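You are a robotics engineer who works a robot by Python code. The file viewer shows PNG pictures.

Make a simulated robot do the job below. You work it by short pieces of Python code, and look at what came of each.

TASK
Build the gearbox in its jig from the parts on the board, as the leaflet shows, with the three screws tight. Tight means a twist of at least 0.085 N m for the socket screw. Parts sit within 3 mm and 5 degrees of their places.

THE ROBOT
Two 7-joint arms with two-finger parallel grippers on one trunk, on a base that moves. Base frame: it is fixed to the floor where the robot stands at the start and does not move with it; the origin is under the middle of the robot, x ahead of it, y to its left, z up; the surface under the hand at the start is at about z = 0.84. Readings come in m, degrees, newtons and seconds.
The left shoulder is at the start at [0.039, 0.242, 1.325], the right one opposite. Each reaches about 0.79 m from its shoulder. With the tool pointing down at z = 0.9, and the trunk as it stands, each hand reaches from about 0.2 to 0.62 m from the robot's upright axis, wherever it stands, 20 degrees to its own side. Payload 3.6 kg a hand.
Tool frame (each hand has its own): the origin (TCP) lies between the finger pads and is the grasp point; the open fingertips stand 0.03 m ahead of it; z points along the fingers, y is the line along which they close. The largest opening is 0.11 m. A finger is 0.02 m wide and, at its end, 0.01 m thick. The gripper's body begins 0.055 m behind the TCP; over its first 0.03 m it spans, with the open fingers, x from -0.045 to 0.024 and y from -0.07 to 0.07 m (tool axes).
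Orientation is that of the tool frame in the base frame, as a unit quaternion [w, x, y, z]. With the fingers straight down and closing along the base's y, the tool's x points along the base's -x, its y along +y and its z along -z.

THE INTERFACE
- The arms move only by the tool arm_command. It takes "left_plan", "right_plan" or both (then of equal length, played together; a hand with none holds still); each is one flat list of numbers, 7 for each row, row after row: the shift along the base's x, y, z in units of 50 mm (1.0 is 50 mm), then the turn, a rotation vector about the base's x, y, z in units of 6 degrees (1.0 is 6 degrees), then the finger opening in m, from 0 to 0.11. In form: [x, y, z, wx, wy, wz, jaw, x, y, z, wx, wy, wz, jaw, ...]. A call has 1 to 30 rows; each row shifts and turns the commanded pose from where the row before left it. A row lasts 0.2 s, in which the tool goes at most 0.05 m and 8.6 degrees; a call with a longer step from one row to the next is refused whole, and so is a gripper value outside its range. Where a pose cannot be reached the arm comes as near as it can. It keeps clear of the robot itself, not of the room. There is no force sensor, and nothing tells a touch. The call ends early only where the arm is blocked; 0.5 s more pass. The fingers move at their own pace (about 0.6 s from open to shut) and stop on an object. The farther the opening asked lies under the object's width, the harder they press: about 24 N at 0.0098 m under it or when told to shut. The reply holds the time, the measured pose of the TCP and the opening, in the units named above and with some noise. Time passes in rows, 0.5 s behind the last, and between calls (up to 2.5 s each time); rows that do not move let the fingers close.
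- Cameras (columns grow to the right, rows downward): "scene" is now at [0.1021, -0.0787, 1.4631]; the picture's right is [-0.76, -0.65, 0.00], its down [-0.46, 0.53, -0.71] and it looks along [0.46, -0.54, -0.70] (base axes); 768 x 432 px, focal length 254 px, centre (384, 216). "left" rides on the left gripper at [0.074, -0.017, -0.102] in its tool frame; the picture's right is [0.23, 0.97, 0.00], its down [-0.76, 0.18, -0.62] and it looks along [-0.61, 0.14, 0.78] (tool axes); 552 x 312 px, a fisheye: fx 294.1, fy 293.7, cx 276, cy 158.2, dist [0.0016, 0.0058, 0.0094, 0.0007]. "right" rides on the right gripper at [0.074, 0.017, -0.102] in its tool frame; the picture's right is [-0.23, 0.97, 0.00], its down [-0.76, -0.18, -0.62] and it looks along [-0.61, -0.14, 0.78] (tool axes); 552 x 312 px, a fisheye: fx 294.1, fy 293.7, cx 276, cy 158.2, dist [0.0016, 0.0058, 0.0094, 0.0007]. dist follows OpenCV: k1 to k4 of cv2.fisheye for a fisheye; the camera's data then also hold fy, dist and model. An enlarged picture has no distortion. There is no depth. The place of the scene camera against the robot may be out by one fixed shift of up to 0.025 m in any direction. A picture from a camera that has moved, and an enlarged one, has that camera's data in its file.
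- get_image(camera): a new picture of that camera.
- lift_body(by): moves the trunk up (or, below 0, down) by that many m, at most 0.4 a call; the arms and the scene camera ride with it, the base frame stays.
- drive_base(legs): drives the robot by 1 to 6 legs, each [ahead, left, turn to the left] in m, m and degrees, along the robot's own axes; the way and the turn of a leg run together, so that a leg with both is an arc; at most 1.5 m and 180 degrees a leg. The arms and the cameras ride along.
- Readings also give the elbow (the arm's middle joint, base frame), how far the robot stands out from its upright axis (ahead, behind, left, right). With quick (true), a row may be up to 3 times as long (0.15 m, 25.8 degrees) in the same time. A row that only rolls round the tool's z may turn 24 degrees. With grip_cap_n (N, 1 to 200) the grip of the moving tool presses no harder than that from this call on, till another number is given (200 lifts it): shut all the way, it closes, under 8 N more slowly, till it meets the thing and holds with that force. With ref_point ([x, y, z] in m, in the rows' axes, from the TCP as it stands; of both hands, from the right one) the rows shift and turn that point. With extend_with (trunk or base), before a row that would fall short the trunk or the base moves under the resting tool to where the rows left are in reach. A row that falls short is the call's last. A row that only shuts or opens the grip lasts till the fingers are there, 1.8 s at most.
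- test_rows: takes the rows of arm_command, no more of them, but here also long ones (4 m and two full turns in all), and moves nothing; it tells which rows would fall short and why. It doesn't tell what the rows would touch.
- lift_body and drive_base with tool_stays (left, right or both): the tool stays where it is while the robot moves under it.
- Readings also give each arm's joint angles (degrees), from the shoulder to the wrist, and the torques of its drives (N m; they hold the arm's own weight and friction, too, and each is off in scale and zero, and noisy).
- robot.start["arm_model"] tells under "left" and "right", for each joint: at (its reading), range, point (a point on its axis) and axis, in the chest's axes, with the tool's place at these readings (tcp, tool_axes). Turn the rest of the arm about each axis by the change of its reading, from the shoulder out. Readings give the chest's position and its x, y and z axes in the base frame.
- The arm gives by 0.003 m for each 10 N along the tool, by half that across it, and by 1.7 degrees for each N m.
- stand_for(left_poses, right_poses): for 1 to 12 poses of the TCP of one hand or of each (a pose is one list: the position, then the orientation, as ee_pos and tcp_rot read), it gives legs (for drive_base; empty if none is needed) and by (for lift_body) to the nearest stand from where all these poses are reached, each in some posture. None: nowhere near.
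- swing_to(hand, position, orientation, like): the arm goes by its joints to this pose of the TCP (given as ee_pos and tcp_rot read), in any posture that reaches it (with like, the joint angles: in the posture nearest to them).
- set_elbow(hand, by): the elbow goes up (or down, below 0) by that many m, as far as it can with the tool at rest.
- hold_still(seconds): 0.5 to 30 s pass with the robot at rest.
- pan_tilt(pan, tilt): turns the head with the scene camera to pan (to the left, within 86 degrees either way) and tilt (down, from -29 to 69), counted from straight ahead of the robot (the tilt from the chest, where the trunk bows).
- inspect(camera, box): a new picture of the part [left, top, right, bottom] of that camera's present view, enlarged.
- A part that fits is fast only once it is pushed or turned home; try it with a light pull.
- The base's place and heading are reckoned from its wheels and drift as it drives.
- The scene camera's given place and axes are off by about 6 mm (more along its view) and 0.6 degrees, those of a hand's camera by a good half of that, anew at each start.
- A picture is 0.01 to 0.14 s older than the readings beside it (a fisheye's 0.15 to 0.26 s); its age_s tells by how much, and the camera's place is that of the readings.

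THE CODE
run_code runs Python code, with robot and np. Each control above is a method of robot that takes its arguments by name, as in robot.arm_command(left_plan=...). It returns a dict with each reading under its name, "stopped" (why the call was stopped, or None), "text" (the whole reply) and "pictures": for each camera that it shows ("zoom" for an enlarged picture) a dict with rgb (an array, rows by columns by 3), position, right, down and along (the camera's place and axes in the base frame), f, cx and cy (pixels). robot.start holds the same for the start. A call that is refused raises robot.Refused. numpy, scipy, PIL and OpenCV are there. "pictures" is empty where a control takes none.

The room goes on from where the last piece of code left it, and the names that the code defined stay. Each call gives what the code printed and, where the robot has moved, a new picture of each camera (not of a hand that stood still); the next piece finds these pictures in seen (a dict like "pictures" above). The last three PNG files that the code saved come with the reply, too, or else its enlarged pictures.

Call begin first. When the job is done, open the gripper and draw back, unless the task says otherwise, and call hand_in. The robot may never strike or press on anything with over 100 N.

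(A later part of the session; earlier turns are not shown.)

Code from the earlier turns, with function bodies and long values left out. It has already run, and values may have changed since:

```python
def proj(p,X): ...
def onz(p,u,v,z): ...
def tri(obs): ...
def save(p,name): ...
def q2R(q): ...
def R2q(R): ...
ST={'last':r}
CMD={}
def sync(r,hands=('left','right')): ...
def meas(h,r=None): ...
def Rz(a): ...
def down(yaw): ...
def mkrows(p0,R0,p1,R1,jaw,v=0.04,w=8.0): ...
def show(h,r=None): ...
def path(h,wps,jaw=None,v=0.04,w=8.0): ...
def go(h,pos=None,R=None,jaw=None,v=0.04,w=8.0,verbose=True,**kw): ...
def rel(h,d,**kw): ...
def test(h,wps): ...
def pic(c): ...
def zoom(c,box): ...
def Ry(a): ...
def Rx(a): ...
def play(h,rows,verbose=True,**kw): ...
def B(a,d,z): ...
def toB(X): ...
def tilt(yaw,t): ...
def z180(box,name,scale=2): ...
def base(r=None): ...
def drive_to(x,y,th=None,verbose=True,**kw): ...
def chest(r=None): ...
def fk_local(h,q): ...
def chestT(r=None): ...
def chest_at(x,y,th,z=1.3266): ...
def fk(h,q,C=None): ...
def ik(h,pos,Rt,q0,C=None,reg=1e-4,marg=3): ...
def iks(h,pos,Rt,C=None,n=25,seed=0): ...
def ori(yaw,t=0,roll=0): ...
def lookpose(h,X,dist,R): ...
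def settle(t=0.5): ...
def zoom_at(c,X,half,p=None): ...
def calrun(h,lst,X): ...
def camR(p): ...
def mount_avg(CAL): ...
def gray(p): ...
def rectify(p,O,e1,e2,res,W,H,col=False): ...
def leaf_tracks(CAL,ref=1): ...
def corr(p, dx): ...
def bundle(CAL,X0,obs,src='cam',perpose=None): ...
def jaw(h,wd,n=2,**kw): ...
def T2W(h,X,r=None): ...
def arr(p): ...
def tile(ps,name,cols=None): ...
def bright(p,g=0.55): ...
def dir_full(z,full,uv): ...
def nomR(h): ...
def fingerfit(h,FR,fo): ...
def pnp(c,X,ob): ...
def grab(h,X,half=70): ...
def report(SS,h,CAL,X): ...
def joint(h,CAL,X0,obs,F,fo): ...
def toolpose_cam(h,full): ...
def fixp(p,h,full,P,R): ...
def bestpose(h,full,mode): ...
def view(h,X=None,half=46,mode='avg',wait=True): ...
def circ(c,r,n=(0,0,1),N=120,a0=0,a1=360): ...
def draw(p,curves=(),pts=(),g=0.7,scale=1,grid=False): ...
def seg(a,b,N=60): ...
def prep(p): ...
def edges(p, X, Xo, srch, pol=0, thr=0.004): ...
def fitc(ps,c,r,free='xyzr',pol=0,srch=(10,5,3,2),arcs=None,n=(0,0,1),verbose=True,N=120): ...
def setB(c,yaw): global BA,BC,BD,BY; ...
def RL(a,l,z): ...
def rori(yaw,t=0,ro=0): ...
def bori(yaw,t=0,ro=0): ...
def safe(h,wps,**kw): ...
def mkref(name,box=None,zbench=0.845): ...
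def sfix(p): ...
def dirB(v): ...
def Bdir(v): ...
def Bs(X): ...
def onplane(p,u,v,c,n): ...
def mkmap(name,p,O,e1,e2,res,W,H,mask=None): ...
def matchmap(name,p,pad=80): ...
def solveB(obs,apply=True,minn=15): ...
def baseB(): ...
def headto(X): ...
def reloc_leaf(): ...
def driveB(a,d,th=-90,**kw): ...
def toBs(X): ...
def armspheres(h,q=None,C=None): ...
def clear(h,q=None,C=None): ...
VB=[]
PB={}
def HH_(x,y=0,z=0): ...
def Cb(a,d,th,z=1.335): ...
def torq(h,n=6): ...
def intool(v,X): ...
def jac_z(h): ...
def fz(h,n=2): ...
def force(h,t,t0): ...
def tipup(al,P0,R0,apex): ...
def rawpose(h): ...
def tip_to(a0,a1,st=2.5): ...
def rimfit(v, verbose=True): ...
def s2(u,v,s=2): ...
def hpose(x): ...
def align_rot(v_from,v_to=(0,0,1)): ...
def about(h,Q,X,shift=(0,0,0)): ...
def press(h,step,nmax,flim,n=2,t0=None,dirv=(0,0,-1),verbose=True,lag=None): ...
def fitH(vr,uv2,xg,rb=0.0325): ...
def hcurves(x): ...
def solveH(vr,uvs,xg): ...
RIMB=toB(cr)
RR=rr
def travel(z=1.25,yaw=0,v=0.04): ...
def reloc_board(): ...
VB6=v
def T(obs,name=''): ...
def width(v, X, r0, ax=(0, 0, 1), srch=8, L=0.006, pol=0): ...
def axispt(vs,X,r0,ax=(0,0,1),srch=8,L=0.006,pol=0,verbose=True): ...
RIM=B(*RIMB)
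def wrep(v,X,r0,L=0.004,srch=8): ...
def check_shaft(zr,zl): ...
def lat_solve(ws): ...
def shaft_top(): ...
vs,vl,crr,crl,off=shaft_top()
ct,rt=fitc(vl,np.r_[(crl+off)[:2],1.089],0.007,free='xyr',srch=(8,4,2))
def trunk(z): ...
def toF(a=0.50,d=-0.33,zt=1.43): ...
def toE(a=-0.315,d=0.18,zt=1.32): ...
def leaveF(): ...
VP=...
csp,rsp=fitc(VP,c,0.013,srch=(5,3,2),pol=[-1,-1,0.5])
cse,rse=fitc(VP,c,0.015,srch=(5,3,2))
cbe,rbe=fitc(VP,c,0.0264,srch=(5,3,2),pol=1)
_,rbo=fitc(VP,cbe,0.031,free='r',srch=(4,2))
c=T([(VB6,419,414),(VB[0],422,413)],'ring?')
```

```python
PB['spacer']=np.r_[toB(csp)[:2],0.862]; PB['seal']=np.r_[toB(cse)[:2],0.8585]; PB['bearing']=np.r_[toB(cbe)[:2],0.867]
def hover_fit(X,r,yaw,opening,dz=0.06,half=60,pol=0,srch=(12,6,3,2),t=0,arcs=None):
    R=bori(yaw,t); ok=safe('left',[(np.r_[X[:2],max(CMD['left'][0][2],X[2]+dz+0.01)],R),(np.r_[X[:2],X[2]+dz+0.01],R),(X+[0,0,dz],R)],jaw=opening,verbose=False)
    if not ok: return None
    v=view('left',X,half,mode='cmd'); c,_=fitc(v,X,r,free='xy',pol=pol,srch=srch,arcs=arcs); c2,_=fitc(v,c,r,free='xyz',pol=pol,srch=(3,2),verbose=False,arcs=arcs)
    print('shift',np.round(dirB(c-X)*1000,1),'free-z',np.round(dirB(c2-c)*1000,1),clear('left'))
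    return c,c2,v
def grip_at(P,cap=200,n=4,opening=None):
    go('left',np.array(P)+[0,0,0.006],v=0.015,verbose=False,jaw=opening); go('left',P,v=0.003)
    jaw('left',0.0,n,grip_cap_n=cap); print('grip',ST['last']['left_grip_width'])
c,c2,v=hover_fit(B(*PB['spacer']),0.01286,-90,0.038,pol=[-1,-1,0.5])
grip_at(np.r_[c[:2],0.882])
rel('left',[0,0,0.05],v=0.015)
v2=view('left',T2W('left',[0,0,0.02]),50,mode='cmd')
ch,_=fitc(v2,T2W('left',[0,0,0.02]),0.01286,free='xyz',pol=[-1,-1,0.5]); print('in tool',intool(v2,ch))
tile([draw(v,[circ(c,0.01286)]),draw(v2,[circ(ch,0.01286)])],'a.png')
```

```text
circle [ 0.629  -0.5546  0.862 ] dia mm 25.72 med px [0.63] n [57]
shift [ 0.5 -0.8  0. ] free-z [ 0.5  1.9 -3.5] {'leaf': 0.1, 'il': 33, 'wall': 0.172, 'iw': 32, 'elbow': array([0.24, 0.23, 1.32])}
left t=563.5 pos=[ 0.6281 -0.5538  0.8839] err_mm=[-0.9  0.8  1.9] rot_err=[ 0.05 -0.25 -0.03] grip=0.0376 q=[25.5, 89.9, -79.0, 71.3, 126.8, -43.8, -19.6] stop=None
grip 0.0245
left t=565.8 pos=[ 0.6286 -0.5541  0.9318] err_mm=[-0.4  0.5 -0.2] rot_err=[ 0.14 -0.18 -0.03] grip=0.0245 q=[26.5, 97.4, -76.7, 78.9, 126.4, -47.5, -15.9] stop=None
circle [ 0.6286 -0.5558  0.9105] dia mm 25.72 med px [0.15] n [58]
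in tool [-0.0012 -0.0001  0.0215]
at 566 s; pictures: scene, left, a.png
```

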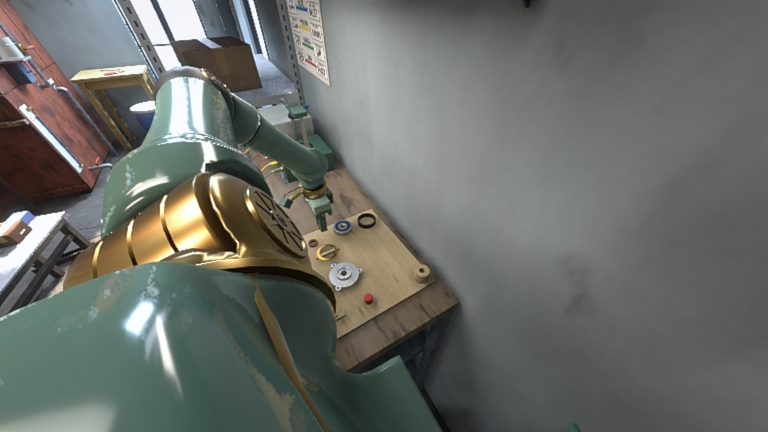

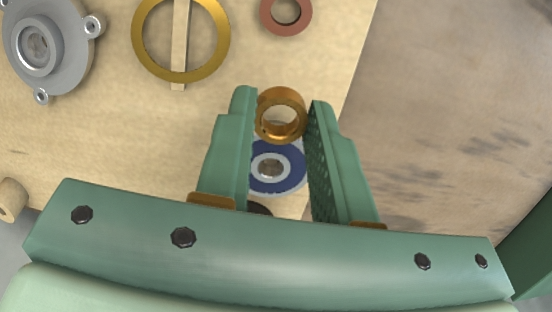

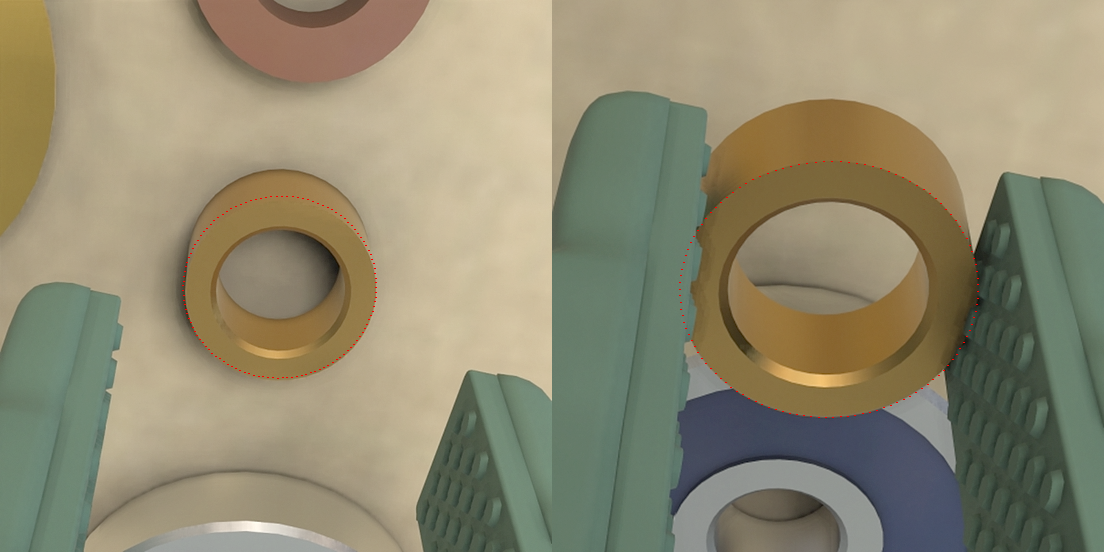

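```python
def leaveE():
    P=toB(CMD['left'][0]); wp=[(B(P[0],P[1],max(P[2],1.0)),None),(B(min(P[0],0.3),max(min(P[1],0.44),0.38),1.12),None),(B(0.22,0.38,1.2),bori(-90)),(RL(0.17,0.50,1.23),rori(0))]
    return safe('left',wp,verbose=False,v=0.035)
def arriveF(z,yaw=-145,t=0):
    RIM=B(*RIMB)
    return safe('left',[(B(0.80,0.02,1.28),bori(-110)),(B(0.62,0.13,1.2),bori(yaw,t)),(np.r_[RIM[:2],max(z+0.012,1.16)],bori(yaw,t)),(np.r_[RIM[:2],z],bori(yaw,t))],v=0.035)
def obs_pose(dz=0.03,dist=0.27,yaw=-55,t=52):
    w_=lookpose('right',B(*RIMB)+[0,0,dz],dist,bori(yaw,t,0)); r=safe('right',[w_],v=0.02,verbose=False); return r
INH=intool(v2,ch)
if leaveE() and toF():
    obs_pose(0.04); arriveF(1.089+0.006+0.012+INH[2]); RIM=B(*RIMB)
    vs=view('right',RIM+[0,0,0.045],40); vl=view('left',RIM+[0,0,0.05],65,mode='cmd')
    tile([draw(vs,[seg(RIM,RIM+[0,0,0.1])]),draw(vl,[seg(RIM,RIM+[0,0,0.1])])],'a.png')
```

```text
reloc n 490 shift mm [-6.2 -1.6] yaw -0.37 med px 0.42
base in bench [  0.4624  -0.4391 -89.6881]
reloc n 332 shift mm [ 3.2 -3. ] yaw -0.06 med px 0.14
base in bench [  0.4931  -0.3295 -89.8321]
left t=595.0 pos=[ 0.8667 -0.3737  1.1282] err_mm=[ 0.5 -0.4 -0.3] rot_err=[ 0.02 -0.11  0.11] grip=0.0245 q=[68.1, 13.2, -75.8, 77.4, 104.1, -114.0, 43.2] stop=None
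at 596 s; pictures: scene, right, left, a.png
```

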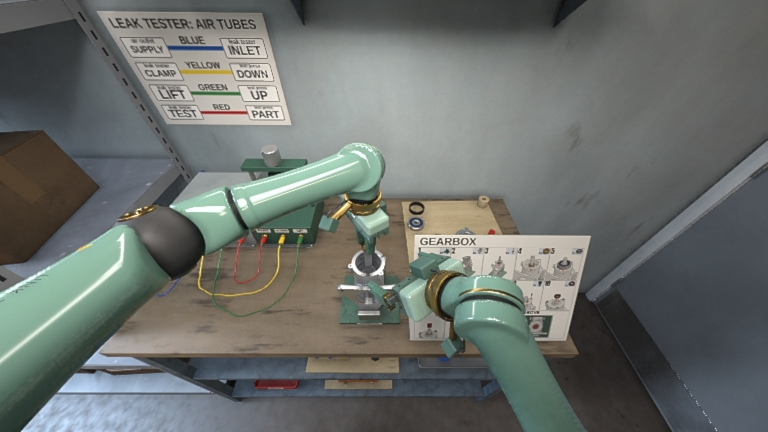

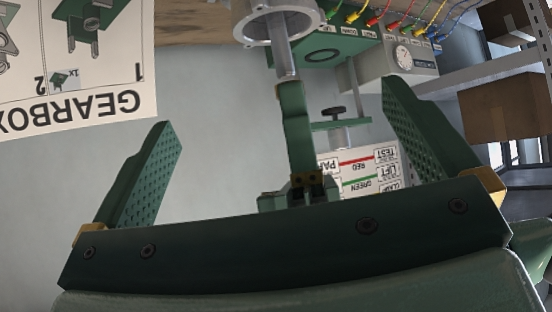

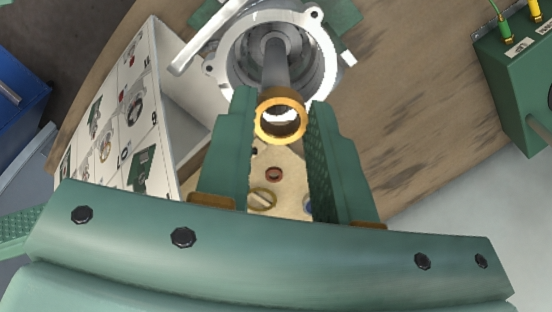

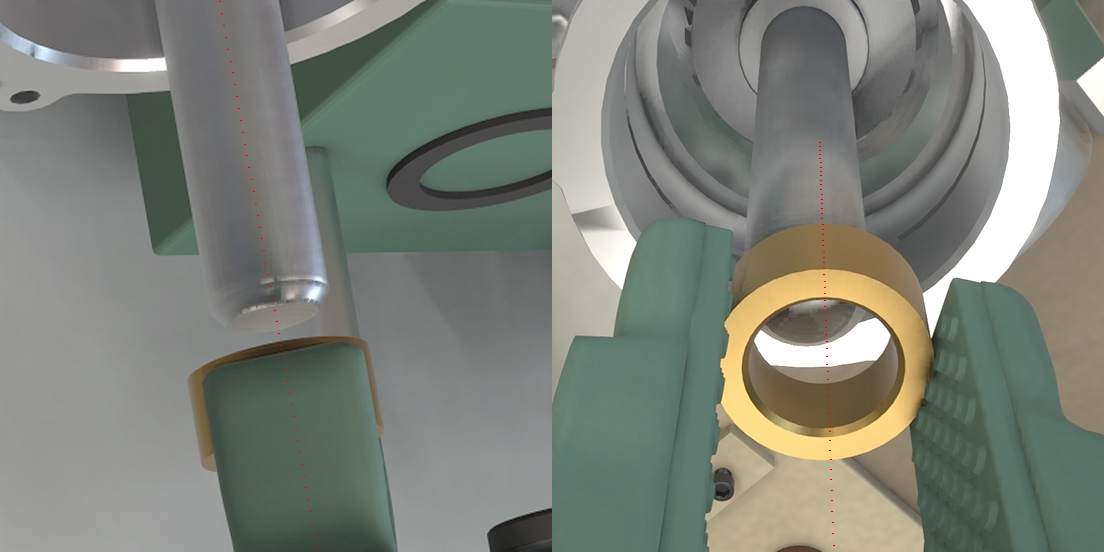

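```python
def sil(v,X,r0,L=0.003,srch=24,verbose=True):
    X=np.array(X,float); X0=X.copy()
    for sr in (srch,6,3):
        s,o,r_=width(v,X,r0,srch=sr,L=L); X=X+s*o
    if verbose: print('  sil z',round(X[2],3),'off',round((X-X0)@s*1000,2),'dia',round(r_*2000,2))
    return s,X
def align_ring(rad,zoff,zs=1.072,half=45):
    # held round part (centre INH in the tool) against the shaft; returns part-minus-shaft offset
    C=CMD['left'][0]+CMD['left'][1].apply(INH); G=np.r_[SHL[:2],zs]
    vs=view('right',np.r_[SHR[:2],1.088],half); vl=view('left',np.r_[SHL[:2],1.085],65,mode='cmd',wait=False)
    s1,a=sil(vs,np.r_[SHR[:2],zs],0.00843); s1,b=sil(vs,np.r_[(SHR+C-SHL)[:2],C[2]-zoff],rad,L=0.002)
    s2_,c=sil(vl,np.r_[SHL[:2],1.05],0.00843,L=0.006)
    off=lat_solve([(s1,(b-a)@s1),(s2_,(C-c)@s2_)]); print('part - shaft',np.round(dirB(off)*1000,2))
    SHR[:]=a; SHL[:]=np.r_[(C-off)[:2],1.05]
    return off,vs,vl,a,b,c,C
SHR=RIM.copy(); SHL=RIM.copy()
crl,_=fitc(vl,RIM,0.03275,free='xy',srch=(25,10,4,2),pol=1,arcs=[[(-100,100)]]); print(dirB(crl-RIM)*1000); SHL[:]=crl
off,vs,vl,a,b,c,C=align_ring(0.01286,0.006)
rel('left',-off+[0,0,0.004],verbose=False); rel('left',[0,0,-0.006],v=0.003,verbose=False)
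off,vs,vl,a,b,c,C=align_ring(0.01286,0.006)
tile([draw(vs,[circ(a,0.00843),circ(b,0.01286)]),draw(vl,[circ(c,0.00843),circ(C,0.01286)])],'a.png')
```

```text
circle [ 0.8639 -0.3723  1.0397] dia mm 65.5 med px [0.29] n [36]
[-2.5111 -0.3376  0.    ]
  sil z 1.072 off 0.57 dia 17.13
  sil z 1.101 off 1.08 dia 25.34
  sil z 1.05 off 0.32 dia 16.93
part - shaft [1.26 1.61 0.  ]
  sil z 1.072 off -0.0 dia 17.11
  sil z 1.099 off -0.01 dia 25.47
  sil z 1.05 off 0.52 dia 16.83
part - shaft [0.3  0.45 0.  ]
at 598 s; pictures: scene, a.png
```

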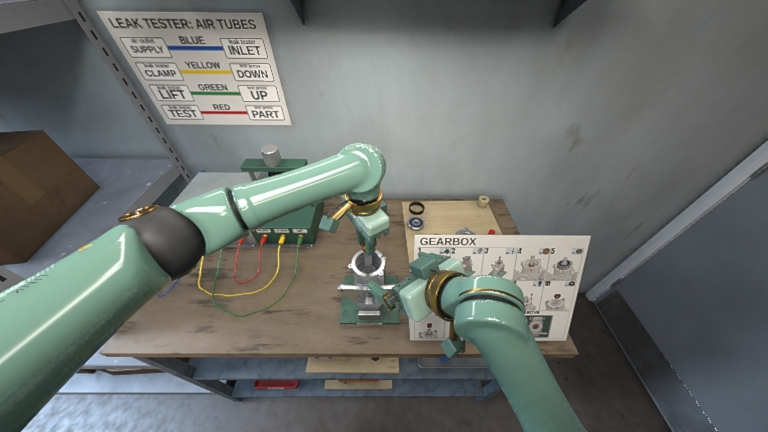

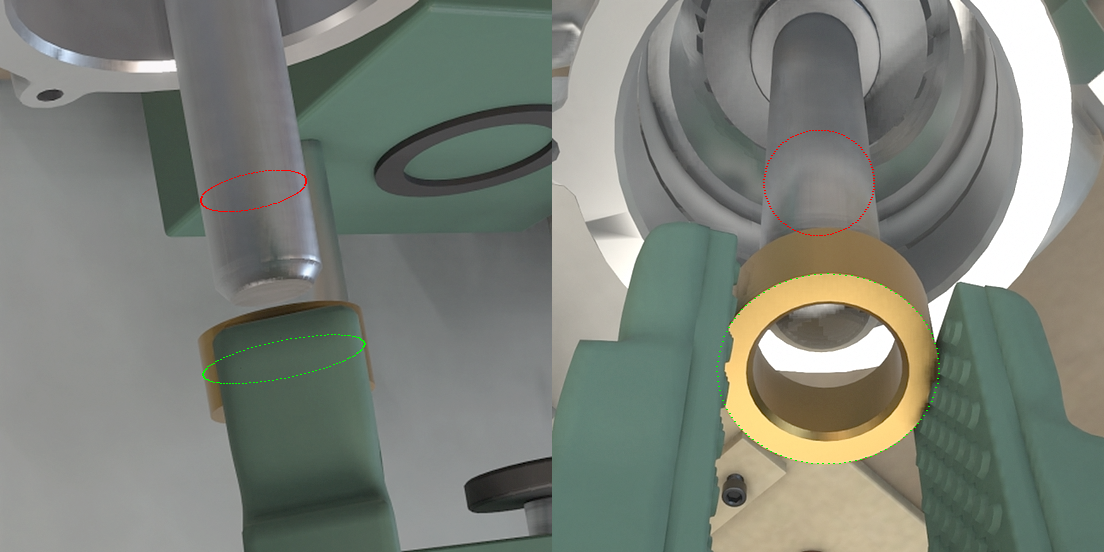

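```python
rel('left',-off+[0,0,-0.001],verbose=False)
hit=press('left',0.004,5,6)
if not hit:
    hit=press('left',0.009,5,7)
if not hit:
    print('z',CMD['left'][0][2]); jaw('left',0.032,3); settle(1.0)
    v1=view('left',RIM-[0,0,0.02],70,mode='cmd')
    rel('left',[0,0,0.085],v=0.015)
    w_=lookpose('left',RIM,0.22,bori(-130,-8)); safe('left',[w_],jaw=0.08); v2=view('left',RIM-[0,0,0.03],50)
    tile([draw(v1),draw(v2)],'a.png')
```

```text
1.1215 err [0.8 1.1 0.6] F [ 1.1 -1.1  1.2]
1.1175 err [ 2.  -0.9  1.4] F [0.1 0.7 0.8]
1.1135 err [0.9 1.5 1.6] F [ 0.3  0.9 -0. ]
1.1095 err [0.9 0.4 3.3] F [ 1.3 -1.   1.8]
1.1055 err [1.5 0.2 3.1] F [ 0.4  0.6 -0.1]
1.0965 err [ 0.4 -0.1  4.2] F [-0.8  1.5 -0.2]
1.0875 err [ 1.2 -0.   2.1] F [-1.2  0.9 -0.5]
1.0785 err [ 1.7 -0.7  2.4] F [-2.2  3.8 -2. ]
1.0695 err [ 1.8 -0.   2. ] F [-1.1  2.3 -1.1]
1.0605 err [1.4 1.4 1.8] F [-1.7  3.5 -2.1]
z 1.0604570296857783
left t=621.7 pos=[ 0.8644 -0.3718  1.1481] err_mm=[-0.9 -0.9  2.6] rot_err=[ 0.04 -0.23 -0.35] grip=0.0317 q=[69.4, 13.3, -74.9, 78.8, 106.8, -117.1, 45.5] stop=None
left t=622.6 pos=[ 0.8687 -0.3831  1.1544] err_mm=[ 1.3 -1.5  3.1] rot_err=[ 0.39  0.09 -0.06] grip=0.0792 q=[74.5, 8.9, -79.3, 67.6, 116.9, -122.4, 59.2] stop=None
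at 623 s; pictures: scene, left, a.png
```

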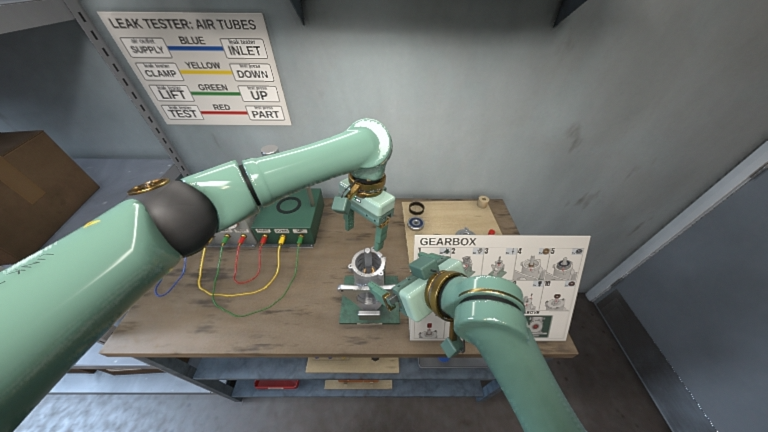

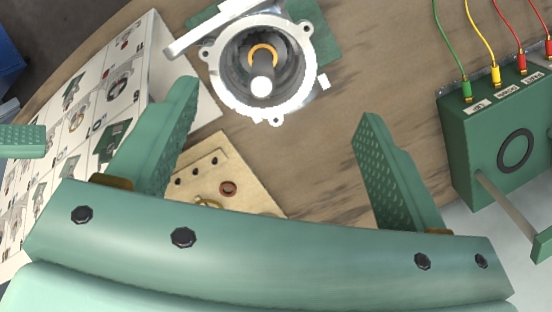

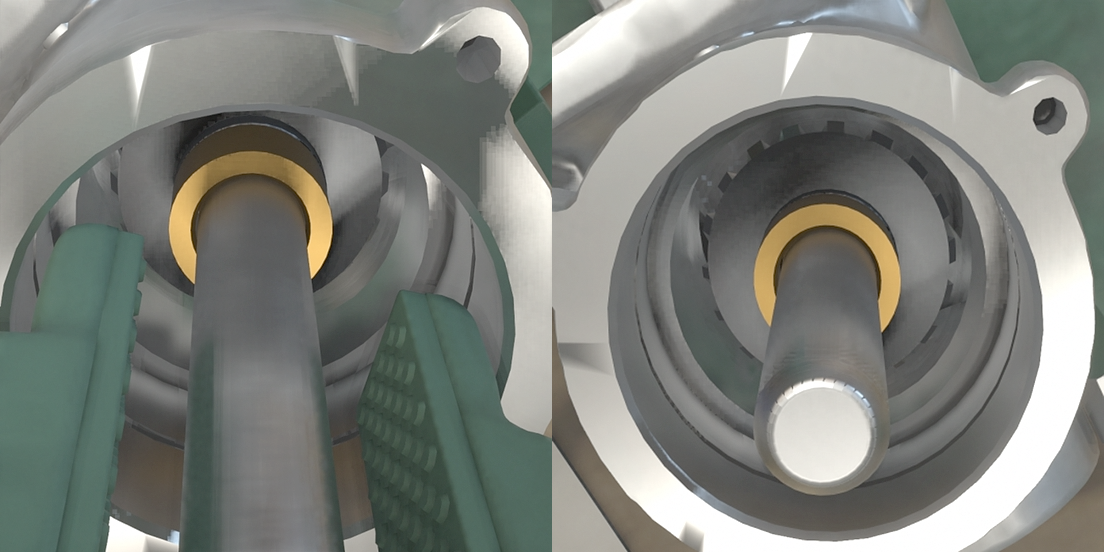

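```python
crl,_=fitc(v2,RIM,RR,free='xyz',srch=(20,8,4,2))
c_,_=fitc(v2,np.r_[crl[:2],0.998],0.01275,free='xyz',srch=(8,4,2),pol=[-1,-1,0.5],arcs=[[(-60,150)]]); print('spacer top below rim',(c_-crl)*1000)
print(ST['last']['chest position'])
if leaveF() and toE():
    v=reloc_board()
    c,c2,v=hover_fit(B(*PB['bearing']),0.0261,-90,0.085,dz=0.075,half=85,pol=1)
    tile([draw(v,[circ(c,0.0261),circ(c,0.031)])],'a.png')
```

```text
circle [ 0.8654 -0.3724  1.0381] dia mm 81.43 med px [0.37] n [84]
circle [ 0.8657 -0.3717  1.0017] dia mm 25.5 med px [0.08] n [70]
spacer top below rim [  0.2936   0.6474 -36.4104]
[0.9456, 0.0943, 1.4299]
reloc n 568 shift mm [1.6 5.8] yaw 0.2 med px 0.73
base in bench [ -0.1111  -0.4627 -90.2297]
reloc n 99 shift mm [1.1 4.8] yaw 0.09 med px 0.26
circle [ 0.616  -0.6275  0.867 ] dia mm 52.2 med px [0.47] n [120]
shift [-0.4  0.5  0. ] free-z [-0.1 -0.2  0.7] {'leaf': 0.133, 'il': 12, 'wall': 0.106, 'iw': 32, 'elbow': array([0.24, 0.25, 1.29])}
at 652 s; pictures: scene, right, left, a.png
```

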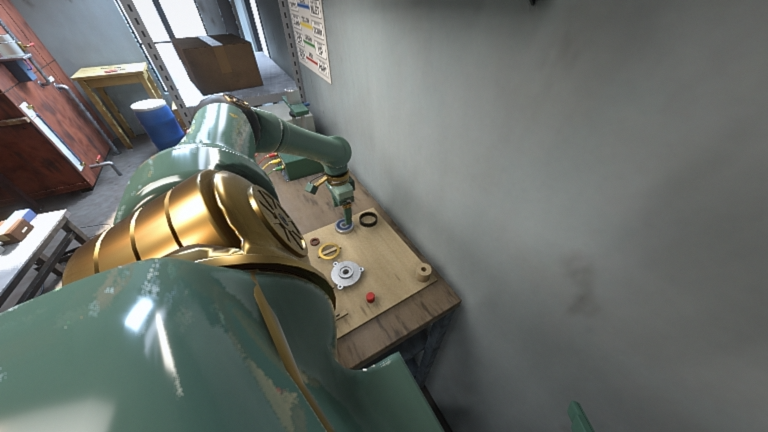

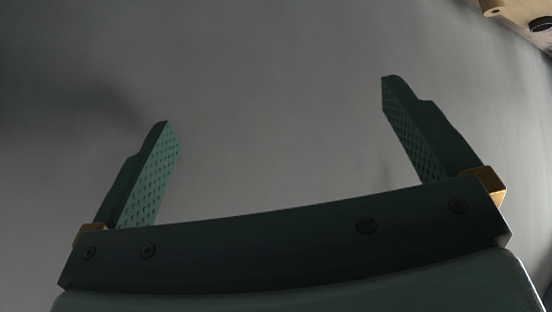

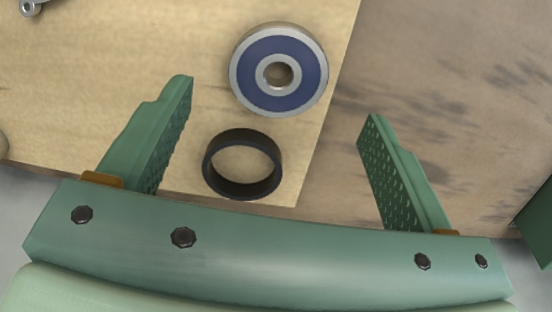

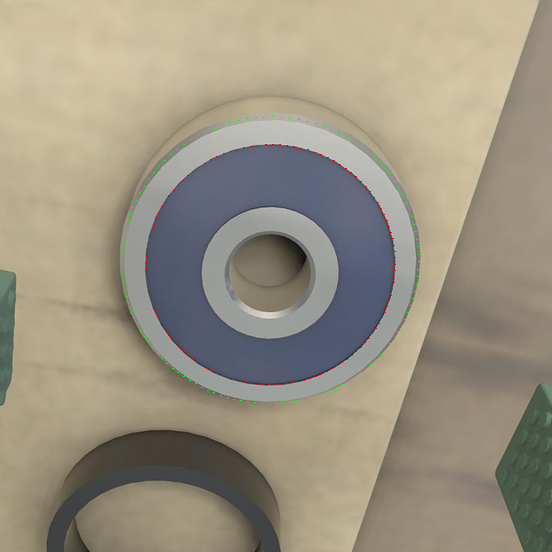

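```python
print(c2[2],meas('left')[0]-CMD['left'][0])
cring,rring=fitc(v,np.r_[onz(v,163,548,0.87)[:2],0.87],0.031,free='xy',srch=(20,8,4,2),pol=1); print('ring',toB(cring))
grip_at(np.r_[c[:2],c2[2]+0.0205])
rel('left',[0,0,0.05],v=0.012)
v2=view('left',T2W('left',[0,0,0.021]),95,mode='cmd')
ch,_=fitc(v2,T2W('left',[0,0,0.021]),0.0261,free='xyz',pol=1); INH=intool(v2,ch); print('in tool',INH)
tile([draw(v2,[circ(ch,0.0261)])],'b.png')
if abs(ST['last']['left_grip_width']-0.062)<0.004 and leaveE() and toF():
    obs_pose(0.04); arriveF(1.089+0.006+0.017+INH[2]); RIM=B(*RIMB)
    vs=view('right',RIM+[0,0,0.045],55); vl=view('left',RIM+[0,0,0.05],110,mode='cmd')
    tile([draw(vs,[seg(RIM,RIM+[0,0,0.1])]),draw(vl,[seg(RIM,RIM+[0,0,0.1]),circ(RIM,RR)])],'a.png')
```

```text
0.8677226733451882 [ 0.0005  0.0004 -0.0017]
circle [ 0.5879 -0.6939  0.87  ] dia mm 62.0 med px [0.6] n [54]
ring [0.3582 0.525  0.87  ]
left t=653.8 pos=[ 0.6161 -0.6277  0.8852] err_mm=[ 0.1 -0.2 -3. ] rot_err=[ 0.09  0.07 -0.12] grip=0.0853 q=[23.1, 79.3, -58.2, 58.6, 118.6, -61.5, -11.9] stop=None
grip 0.0632
left t=656.4 pos=[ 0.6159 -0.6265  0.9371] err_mm=[-0.1  1.  -1.1] rot_err=[ 0.09  0.07 -0.12] grip=0.0632 q=[23.3, 87.2, -57.2, 67.5, 120.7, -64.6, -7.5] stop=None
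circle [ 0.6159 -0.6272  0.9162] dia mm 52.2 med px [0.08] n [120]
in tool [ 0.0003 -0.0002  0.022 ]
reloc n 465 shift mm [-7.   1.2] yaw -0.26 med px 0.43
base in bench [  0.4667  -0.4481 -89.3648]
reloc n 340 shift mm [ 4.5 -3.7] yaw -0.04 med px 0.12
base in bench [  0.4924  -0.325  -89.9258]
left t=686.2 pos=[ 0.8627 -0.3805  1.1325] err_mm=[-1.1  0.8 -1.5] rot_err=[0.11 0.02 0.  ] grip=0.0632 q=[66.7, 13.5, -73.9, 79.2, 104.0, -116.4, 45.2] stop=None
at 687 s; pictures: scene, right, left, b.png, a.png
```

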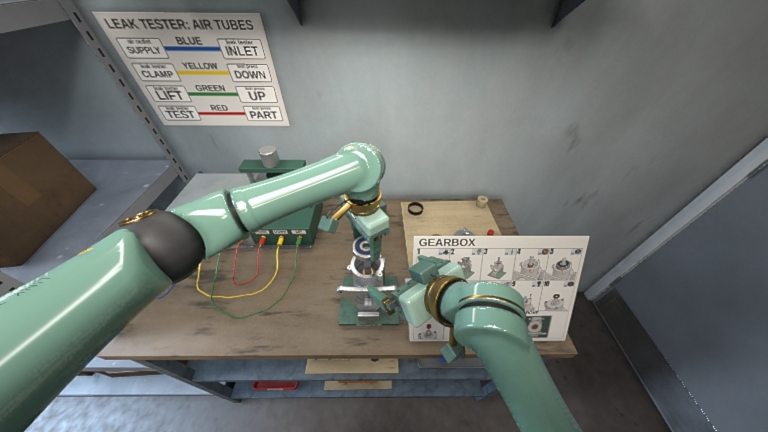

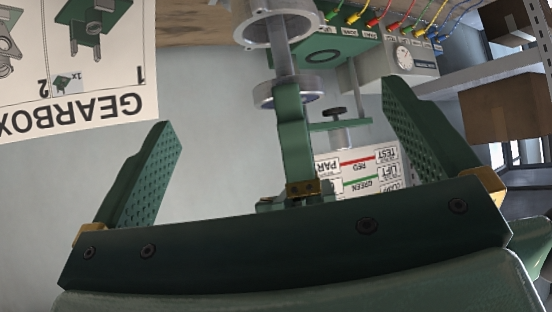

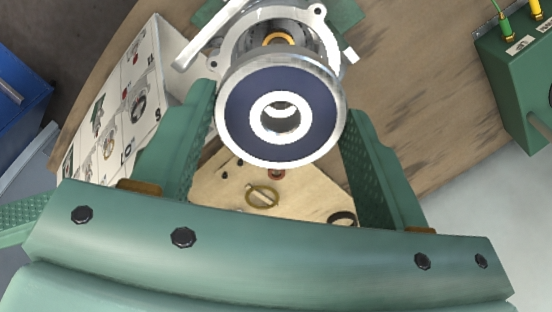

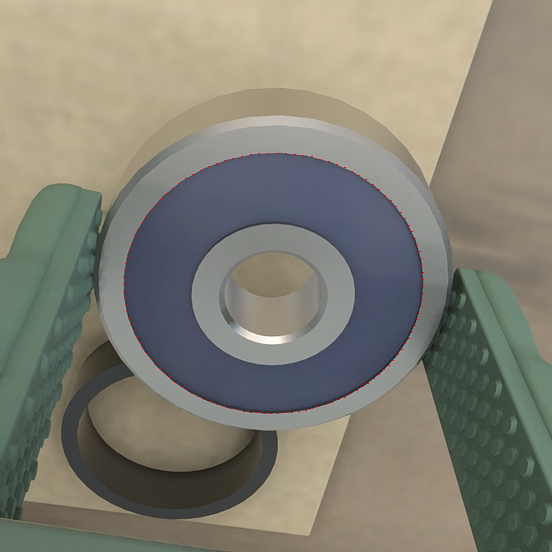

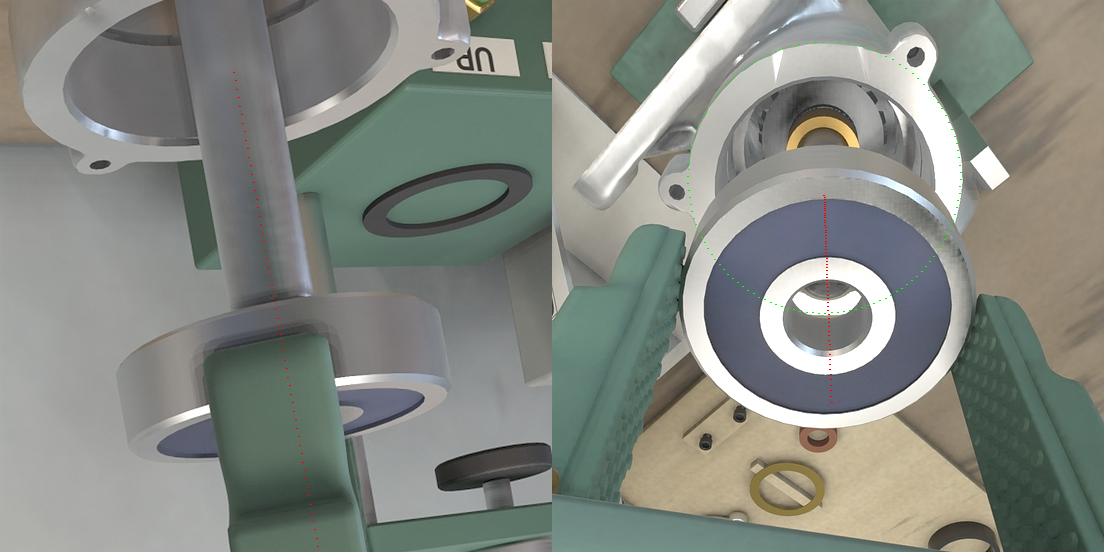

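```python
def arc_near(v,c,w=80):
    d=v['position']-c; a=np.degrees(np.arctan2(d[1],d[0])); return a
def align2(rad,zoff,inh_r=None,inh_pol=0,zs=1.07,half=55,aw=(-85,85),srch=(20,8,4,2),usesil=True):
    global INH
    vs=view('right',np.r_[SHR[:2],1.085],half); vl=view('left',np.r_[SHL[:2],1.07],110,mode='cmd',wait=False)
    C=CMD['left'][0]+CMD['left'][1].apply(INH)
    if inh_r: C,_=fitc(vl,C,inh_r,free='xyz',pol=inh_pol,srch=(5,3,2),verbose=False); INH=intool(vl,C)
    a0=arc_near(vl,SHL); c,_=fitc(vl,np.r_[SHL[:2],RIMB[2]],RR,free='xy',srch=srch,arcs=[[(a0+aw[0],a0+aw[1])]])
    s1,a=sil(vs,np.r_[SHR[:2],zs],0.00843); s1,b=sil(vs,np.r_[(a+C-c)[:2],C[2]-zoff],rad,L=0.002,srch=14)
    d=c-vl['position']; s2_=np.cross(d,[0,0,1]); s2_/=np.linalg.norm(s2_)
    off=lat_solve([(s1,(b-a)@s1),(s2_,(C-c)@s2_)]); print('part - shaft',np.round(dirB(off)*1000,2),'left only',np.round(dirB(C-c)[:2]*1000,2),'INH',np.round(INH*1000,1))
    SHR[:]=a; SHL[:]=c
    return off,vs,vl,a,b,c,C
SHR=RIM.copy(); SHL=RIM.copy()
off,vs,vl,a,b,c,C=align2(0.031,0.009,0.0261,1)
rel('left',-off+[0,0,0.004],verbose=False); rel('left',[0,0,-0.006],v=0.003,verbose=False)
off,vs,vl,a,b,c,C=align2(0.031,0.009,0.0261,1)
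tile([draw(vs,[circ(a,0.00843),circ(b,0.031)]),draw(vl,[circ(c,RR),circ(C,0.0261)])],'a.png')
```

```text
circle [ 0.8638 -0.3818  1.0397] dia mm 81.43 med px [0.43] n [47]
  sil z 1.07 off 0.77 dia 16.98
  sil z nan off nan dia nan
Traceback (most recent call last):
  File "code92", line 16, in <module>
    off,vs,vl,a,b,c,C=align2(0.031,0.009,0.0261,1)
                      ~~~~~~^^^^^^^^^^^^^^^^^^^^^^
  File "code92", line 12, in align2
    off=lat_solve([(s1,(b-a)@s1),(s2_,(C-c)@s2_)]); print('part - shaft',np.round(dirB(off)*1000,2),'left only',np.round(dirB(C-c)[:2]*1000,2),'INH',np.round(INH*1000,1))
  File "code82", line 3, in lat_solve
    A=np.array([w[0][:2] for w in ws]); b=np.array([w[1] for w in ws]); return np.r_[np.linalg.lstsq(A,b,rcond=None)[0],0]
                                                                                     ~~~~~~~~~~~~~~~^^^^^^^^^^^^^^^^
numpy.linalg.LinAlgError: SVD did not converge in Linear Least Squares
at 688 s; pictures: scene, 1152_zoom.png, 1154_zoom.png
```

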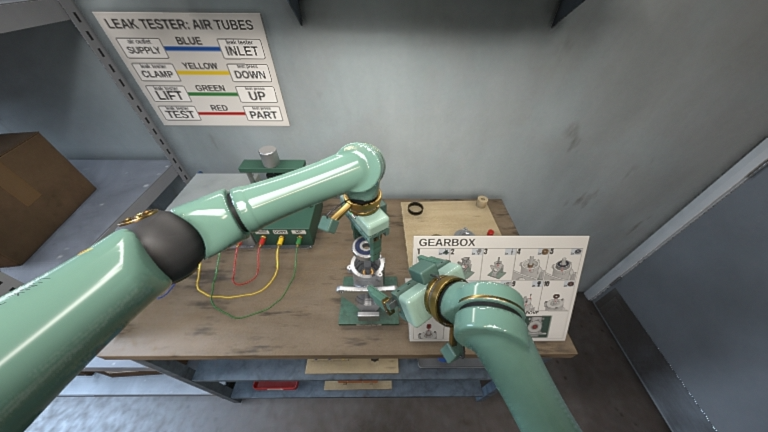

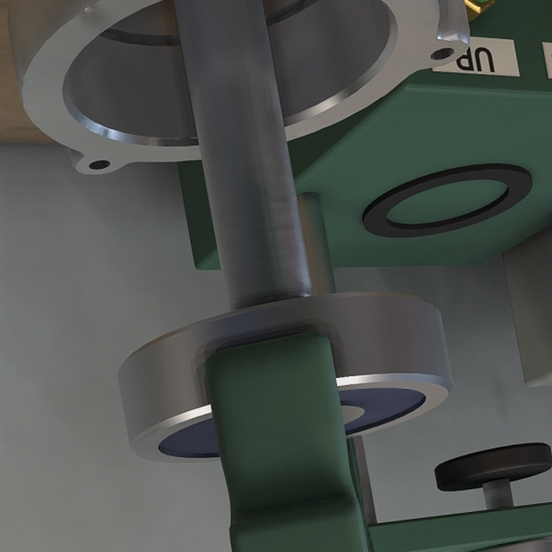

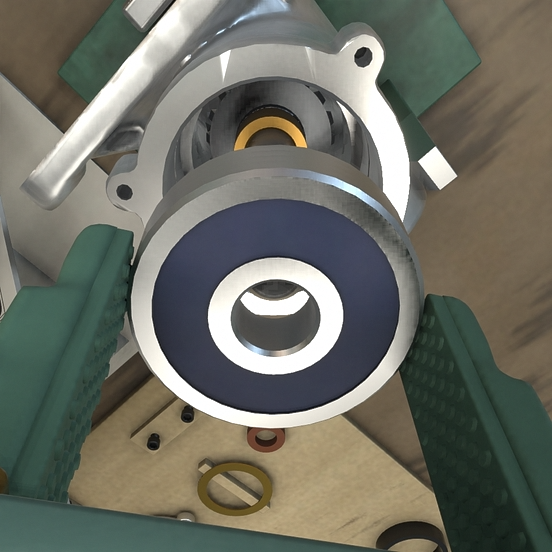

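```python
def align2(rad,zoff,inh_r=None,inh_pol=0,zs=1.07,half=55,aw=(-85,85),srch=(20,8,4,2),topfit=False):
    global INH
    vs=view('right',np.r_[SHR[:2],1.085],half); vl=view('left',np.r_[SHL[:2],1.07],110,mode='cmd',wait=False)
    C=CMD['left'][0]+CMD['left'][1].apply(INH)
    if inh_r: C,_=fitc(vl,C,inh_r,free='xyz',pol=inh_pol,srch=(5,3,2),verbose=False); INH=intool(vl,C)
    a0=arc_near(vl,SHL); c,_=fitc(vl,np.r_[SHL[:2],RIMB[2]],RR,free='xy',srch=srch,arcs=[[(a0+aw[0],a0+aw[1])]])
    s1,a=sil(vs,np.r_[SHR[:2],zs],0.00843)
    if topfit: b,_=fitc(vs,np.r_[(a+C-c)[:2],C[2]],inh_r,free='xyz',pol=inh_pol,srch=(12,6,3,2))
    else: s1,b=sil(vs,np.r_[(a+C-c)[:2],C[2]-zoff],rad,L=0.002,srch=14)
    d=c-vl['position']; s2_=np.cross(d,[0,0,1]); s2_/=np.linalg.norm(s2_)
    off=lat_solve([(s1,(b-a)@s1),(s2_,(C-c)@s2_)]); print('part - shaft',np.round(dirB(off)*1000,2),'left only',np.round(dirB(C-c)[:2]*1000,2),'INH',np.round(INH*1000,1))
    SHR[:]=a; SHL[:]=c
    return off,vs,vl,a,b,c,C
SHR=RIM.copy(); SHL=RIM.copy()
off,vs,vl,a,b,c,C=align2(0.031,0.009,0.0261,1,topfit=True)
tile([draw(vs,[circ(a,0.00843),circ(b,0.0261)]),draw(vl,[circ(c,RR),circ(C,0.0261)])],'a.png')
```

```text
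circle [ 0.8639 -0.3818  1.0397] dia mm 81.43 med px [0.42] n [47]
  sil z 1.07 off 0.81 dia 16.98
circle [ 0.8617 -0.3775  1.111 ] dia mm 52.2 med px [0.16] n [83]
part - shaft [-0.42 -0.3   0.  ] left only [-0.05 -0.75] INH [ 0.3 -0.2 22. ]
at 688 s; pictures: scene, a.png
```

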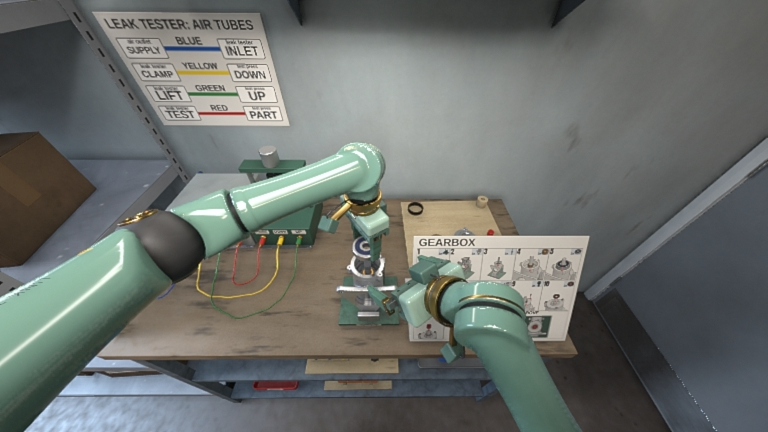

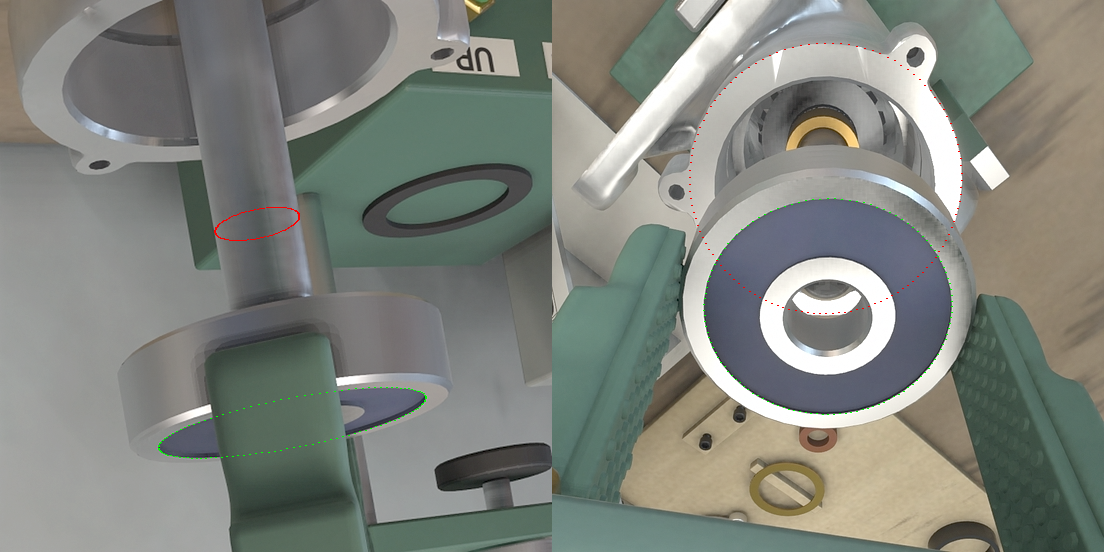

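```python
rel('left',-off+[0,0,-0.001],verbose=False)
hit=press('left',0.004,7,6)
if not hit: hit=press('left',0.007,3,7)
if not hit:
    n=int(round((CMD['left'][0][2]-1.073)/0.003)); hit=press('left',(CMD['left'][0][2]-1.073)/n,n,7)
vs=view('right',RIM+[0,0,0.01],55); tile([draw(vs)],'a.png')
```

```text
1.129 err [-0.5  1.  -1.1] F [-1.   2.  -1.1]
1.125 err [-0.   0.2 -1.3] F [-0.9  0.5 -0.1]
1.121 err [-0.4 -0.4 -1.2] F [ 0.1 -1.1  1.2]
1.117 err [-1.6  0.8 -0.7] F [-0.2  0.9 -0.5]
1.113 err [-2.   0.2 -0.3] F [ 1.7 -1.4  1.3]
1.109 err [-0.4 -0.1  0.3] F [ 0.8 -0.4  1.1]
1.105 err [-1.4 -0.6 -1. ] F [-0.3  1.5 -1.1]
1.098 err [-0.9  1.  -0.2] F [-1.   3.  -1.8]
1.091 err [-0.8  1.4 -0.7] F [ 0.6 -0.  -0.2]
1.084 err [-0.6  1.3 -1. ] F [-1.7  4.  -2.1]
1.0812 err [ 0.1  1.4 -1.2] F [-0.8  0.8 -1.7]
1.0785 err [ 0.5  2.2 -1.1] F [-0.6  0.2 -1.4]
1.0757 err [-1.8  1.3  0.3] F [-1.2 -0.4  2.2]
1.073 err [-0.5 -0.6 -1.7] F [ 0.7 -3.2  0.9]
at 716 s; pictures: scene, left, a.png
```

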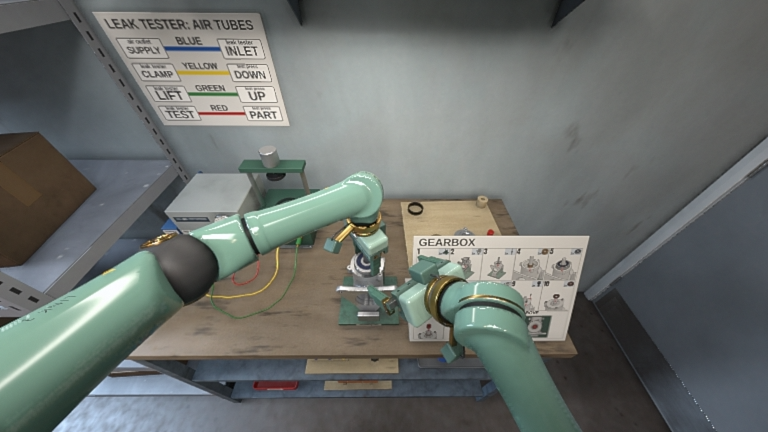

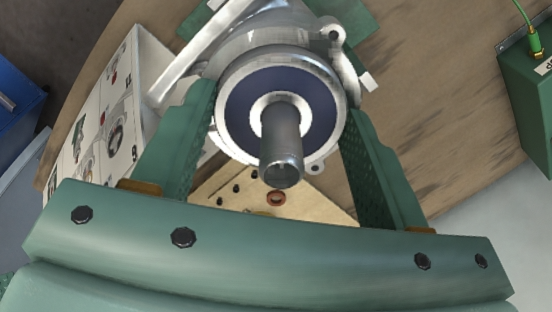

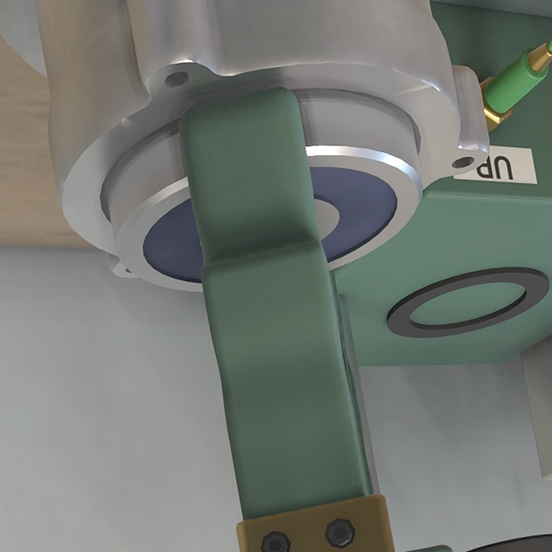

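```python
jaw('left',0.075,3); settle(1.0); rel('left',[0,0,0.065],v=0.015)
def top_view(yaw=-130,t=-8,dist=0.22,half=62,jw=0.1):
    RIM=B(*RIMB); w_=lookpose('left',RIM,dist,bori(yaw,t)); safe('left',[w_],jaw=jw,verbose=False); v=view('left',RIM-[0,0,0.01],half)
    crl,_=fitc(v,RIM,RR,free='xy',srch=(20,8,4,2),verbose=False); crl,_=fitc(v,crl,RR,free='xyz',srch=(3,2)); return v,crl
v2,crl=top_view()
c_,_=fitc(v2,crl-[0,0,0.024],0.0261,free='xyz',srch=(14,8,4,2),pol=1); print('bearing top below rim',(c_-crl)*1000)
tile([draw(v2,[circ(crl,RR),circ(c_,0.0261)],scale=2)],'a.png')
```

```text
left t=719.5 pos=[ 0.8625 -0.3822  1.1378] err_mm=[-1.7 -0.5 -0.2] rot_err=[-0.26  0.19  0.11] grip=0.0753 q=[67.5, 14.0, -74.2, 79.8, 104.5, -116.4, 45.5] stop=None
circle [ 0.8626 -0.3807  1.0393] dia mm 81.43 med px [0.3] n [99]
circle [ 0.8627 -0.3806  1.0172] dia mm 52.2 med px [0.1] n [102]
bearing top below rim [  0.0841   0.0887 -22.0628]
at 721 s; pictures: scene, left, a.png
```

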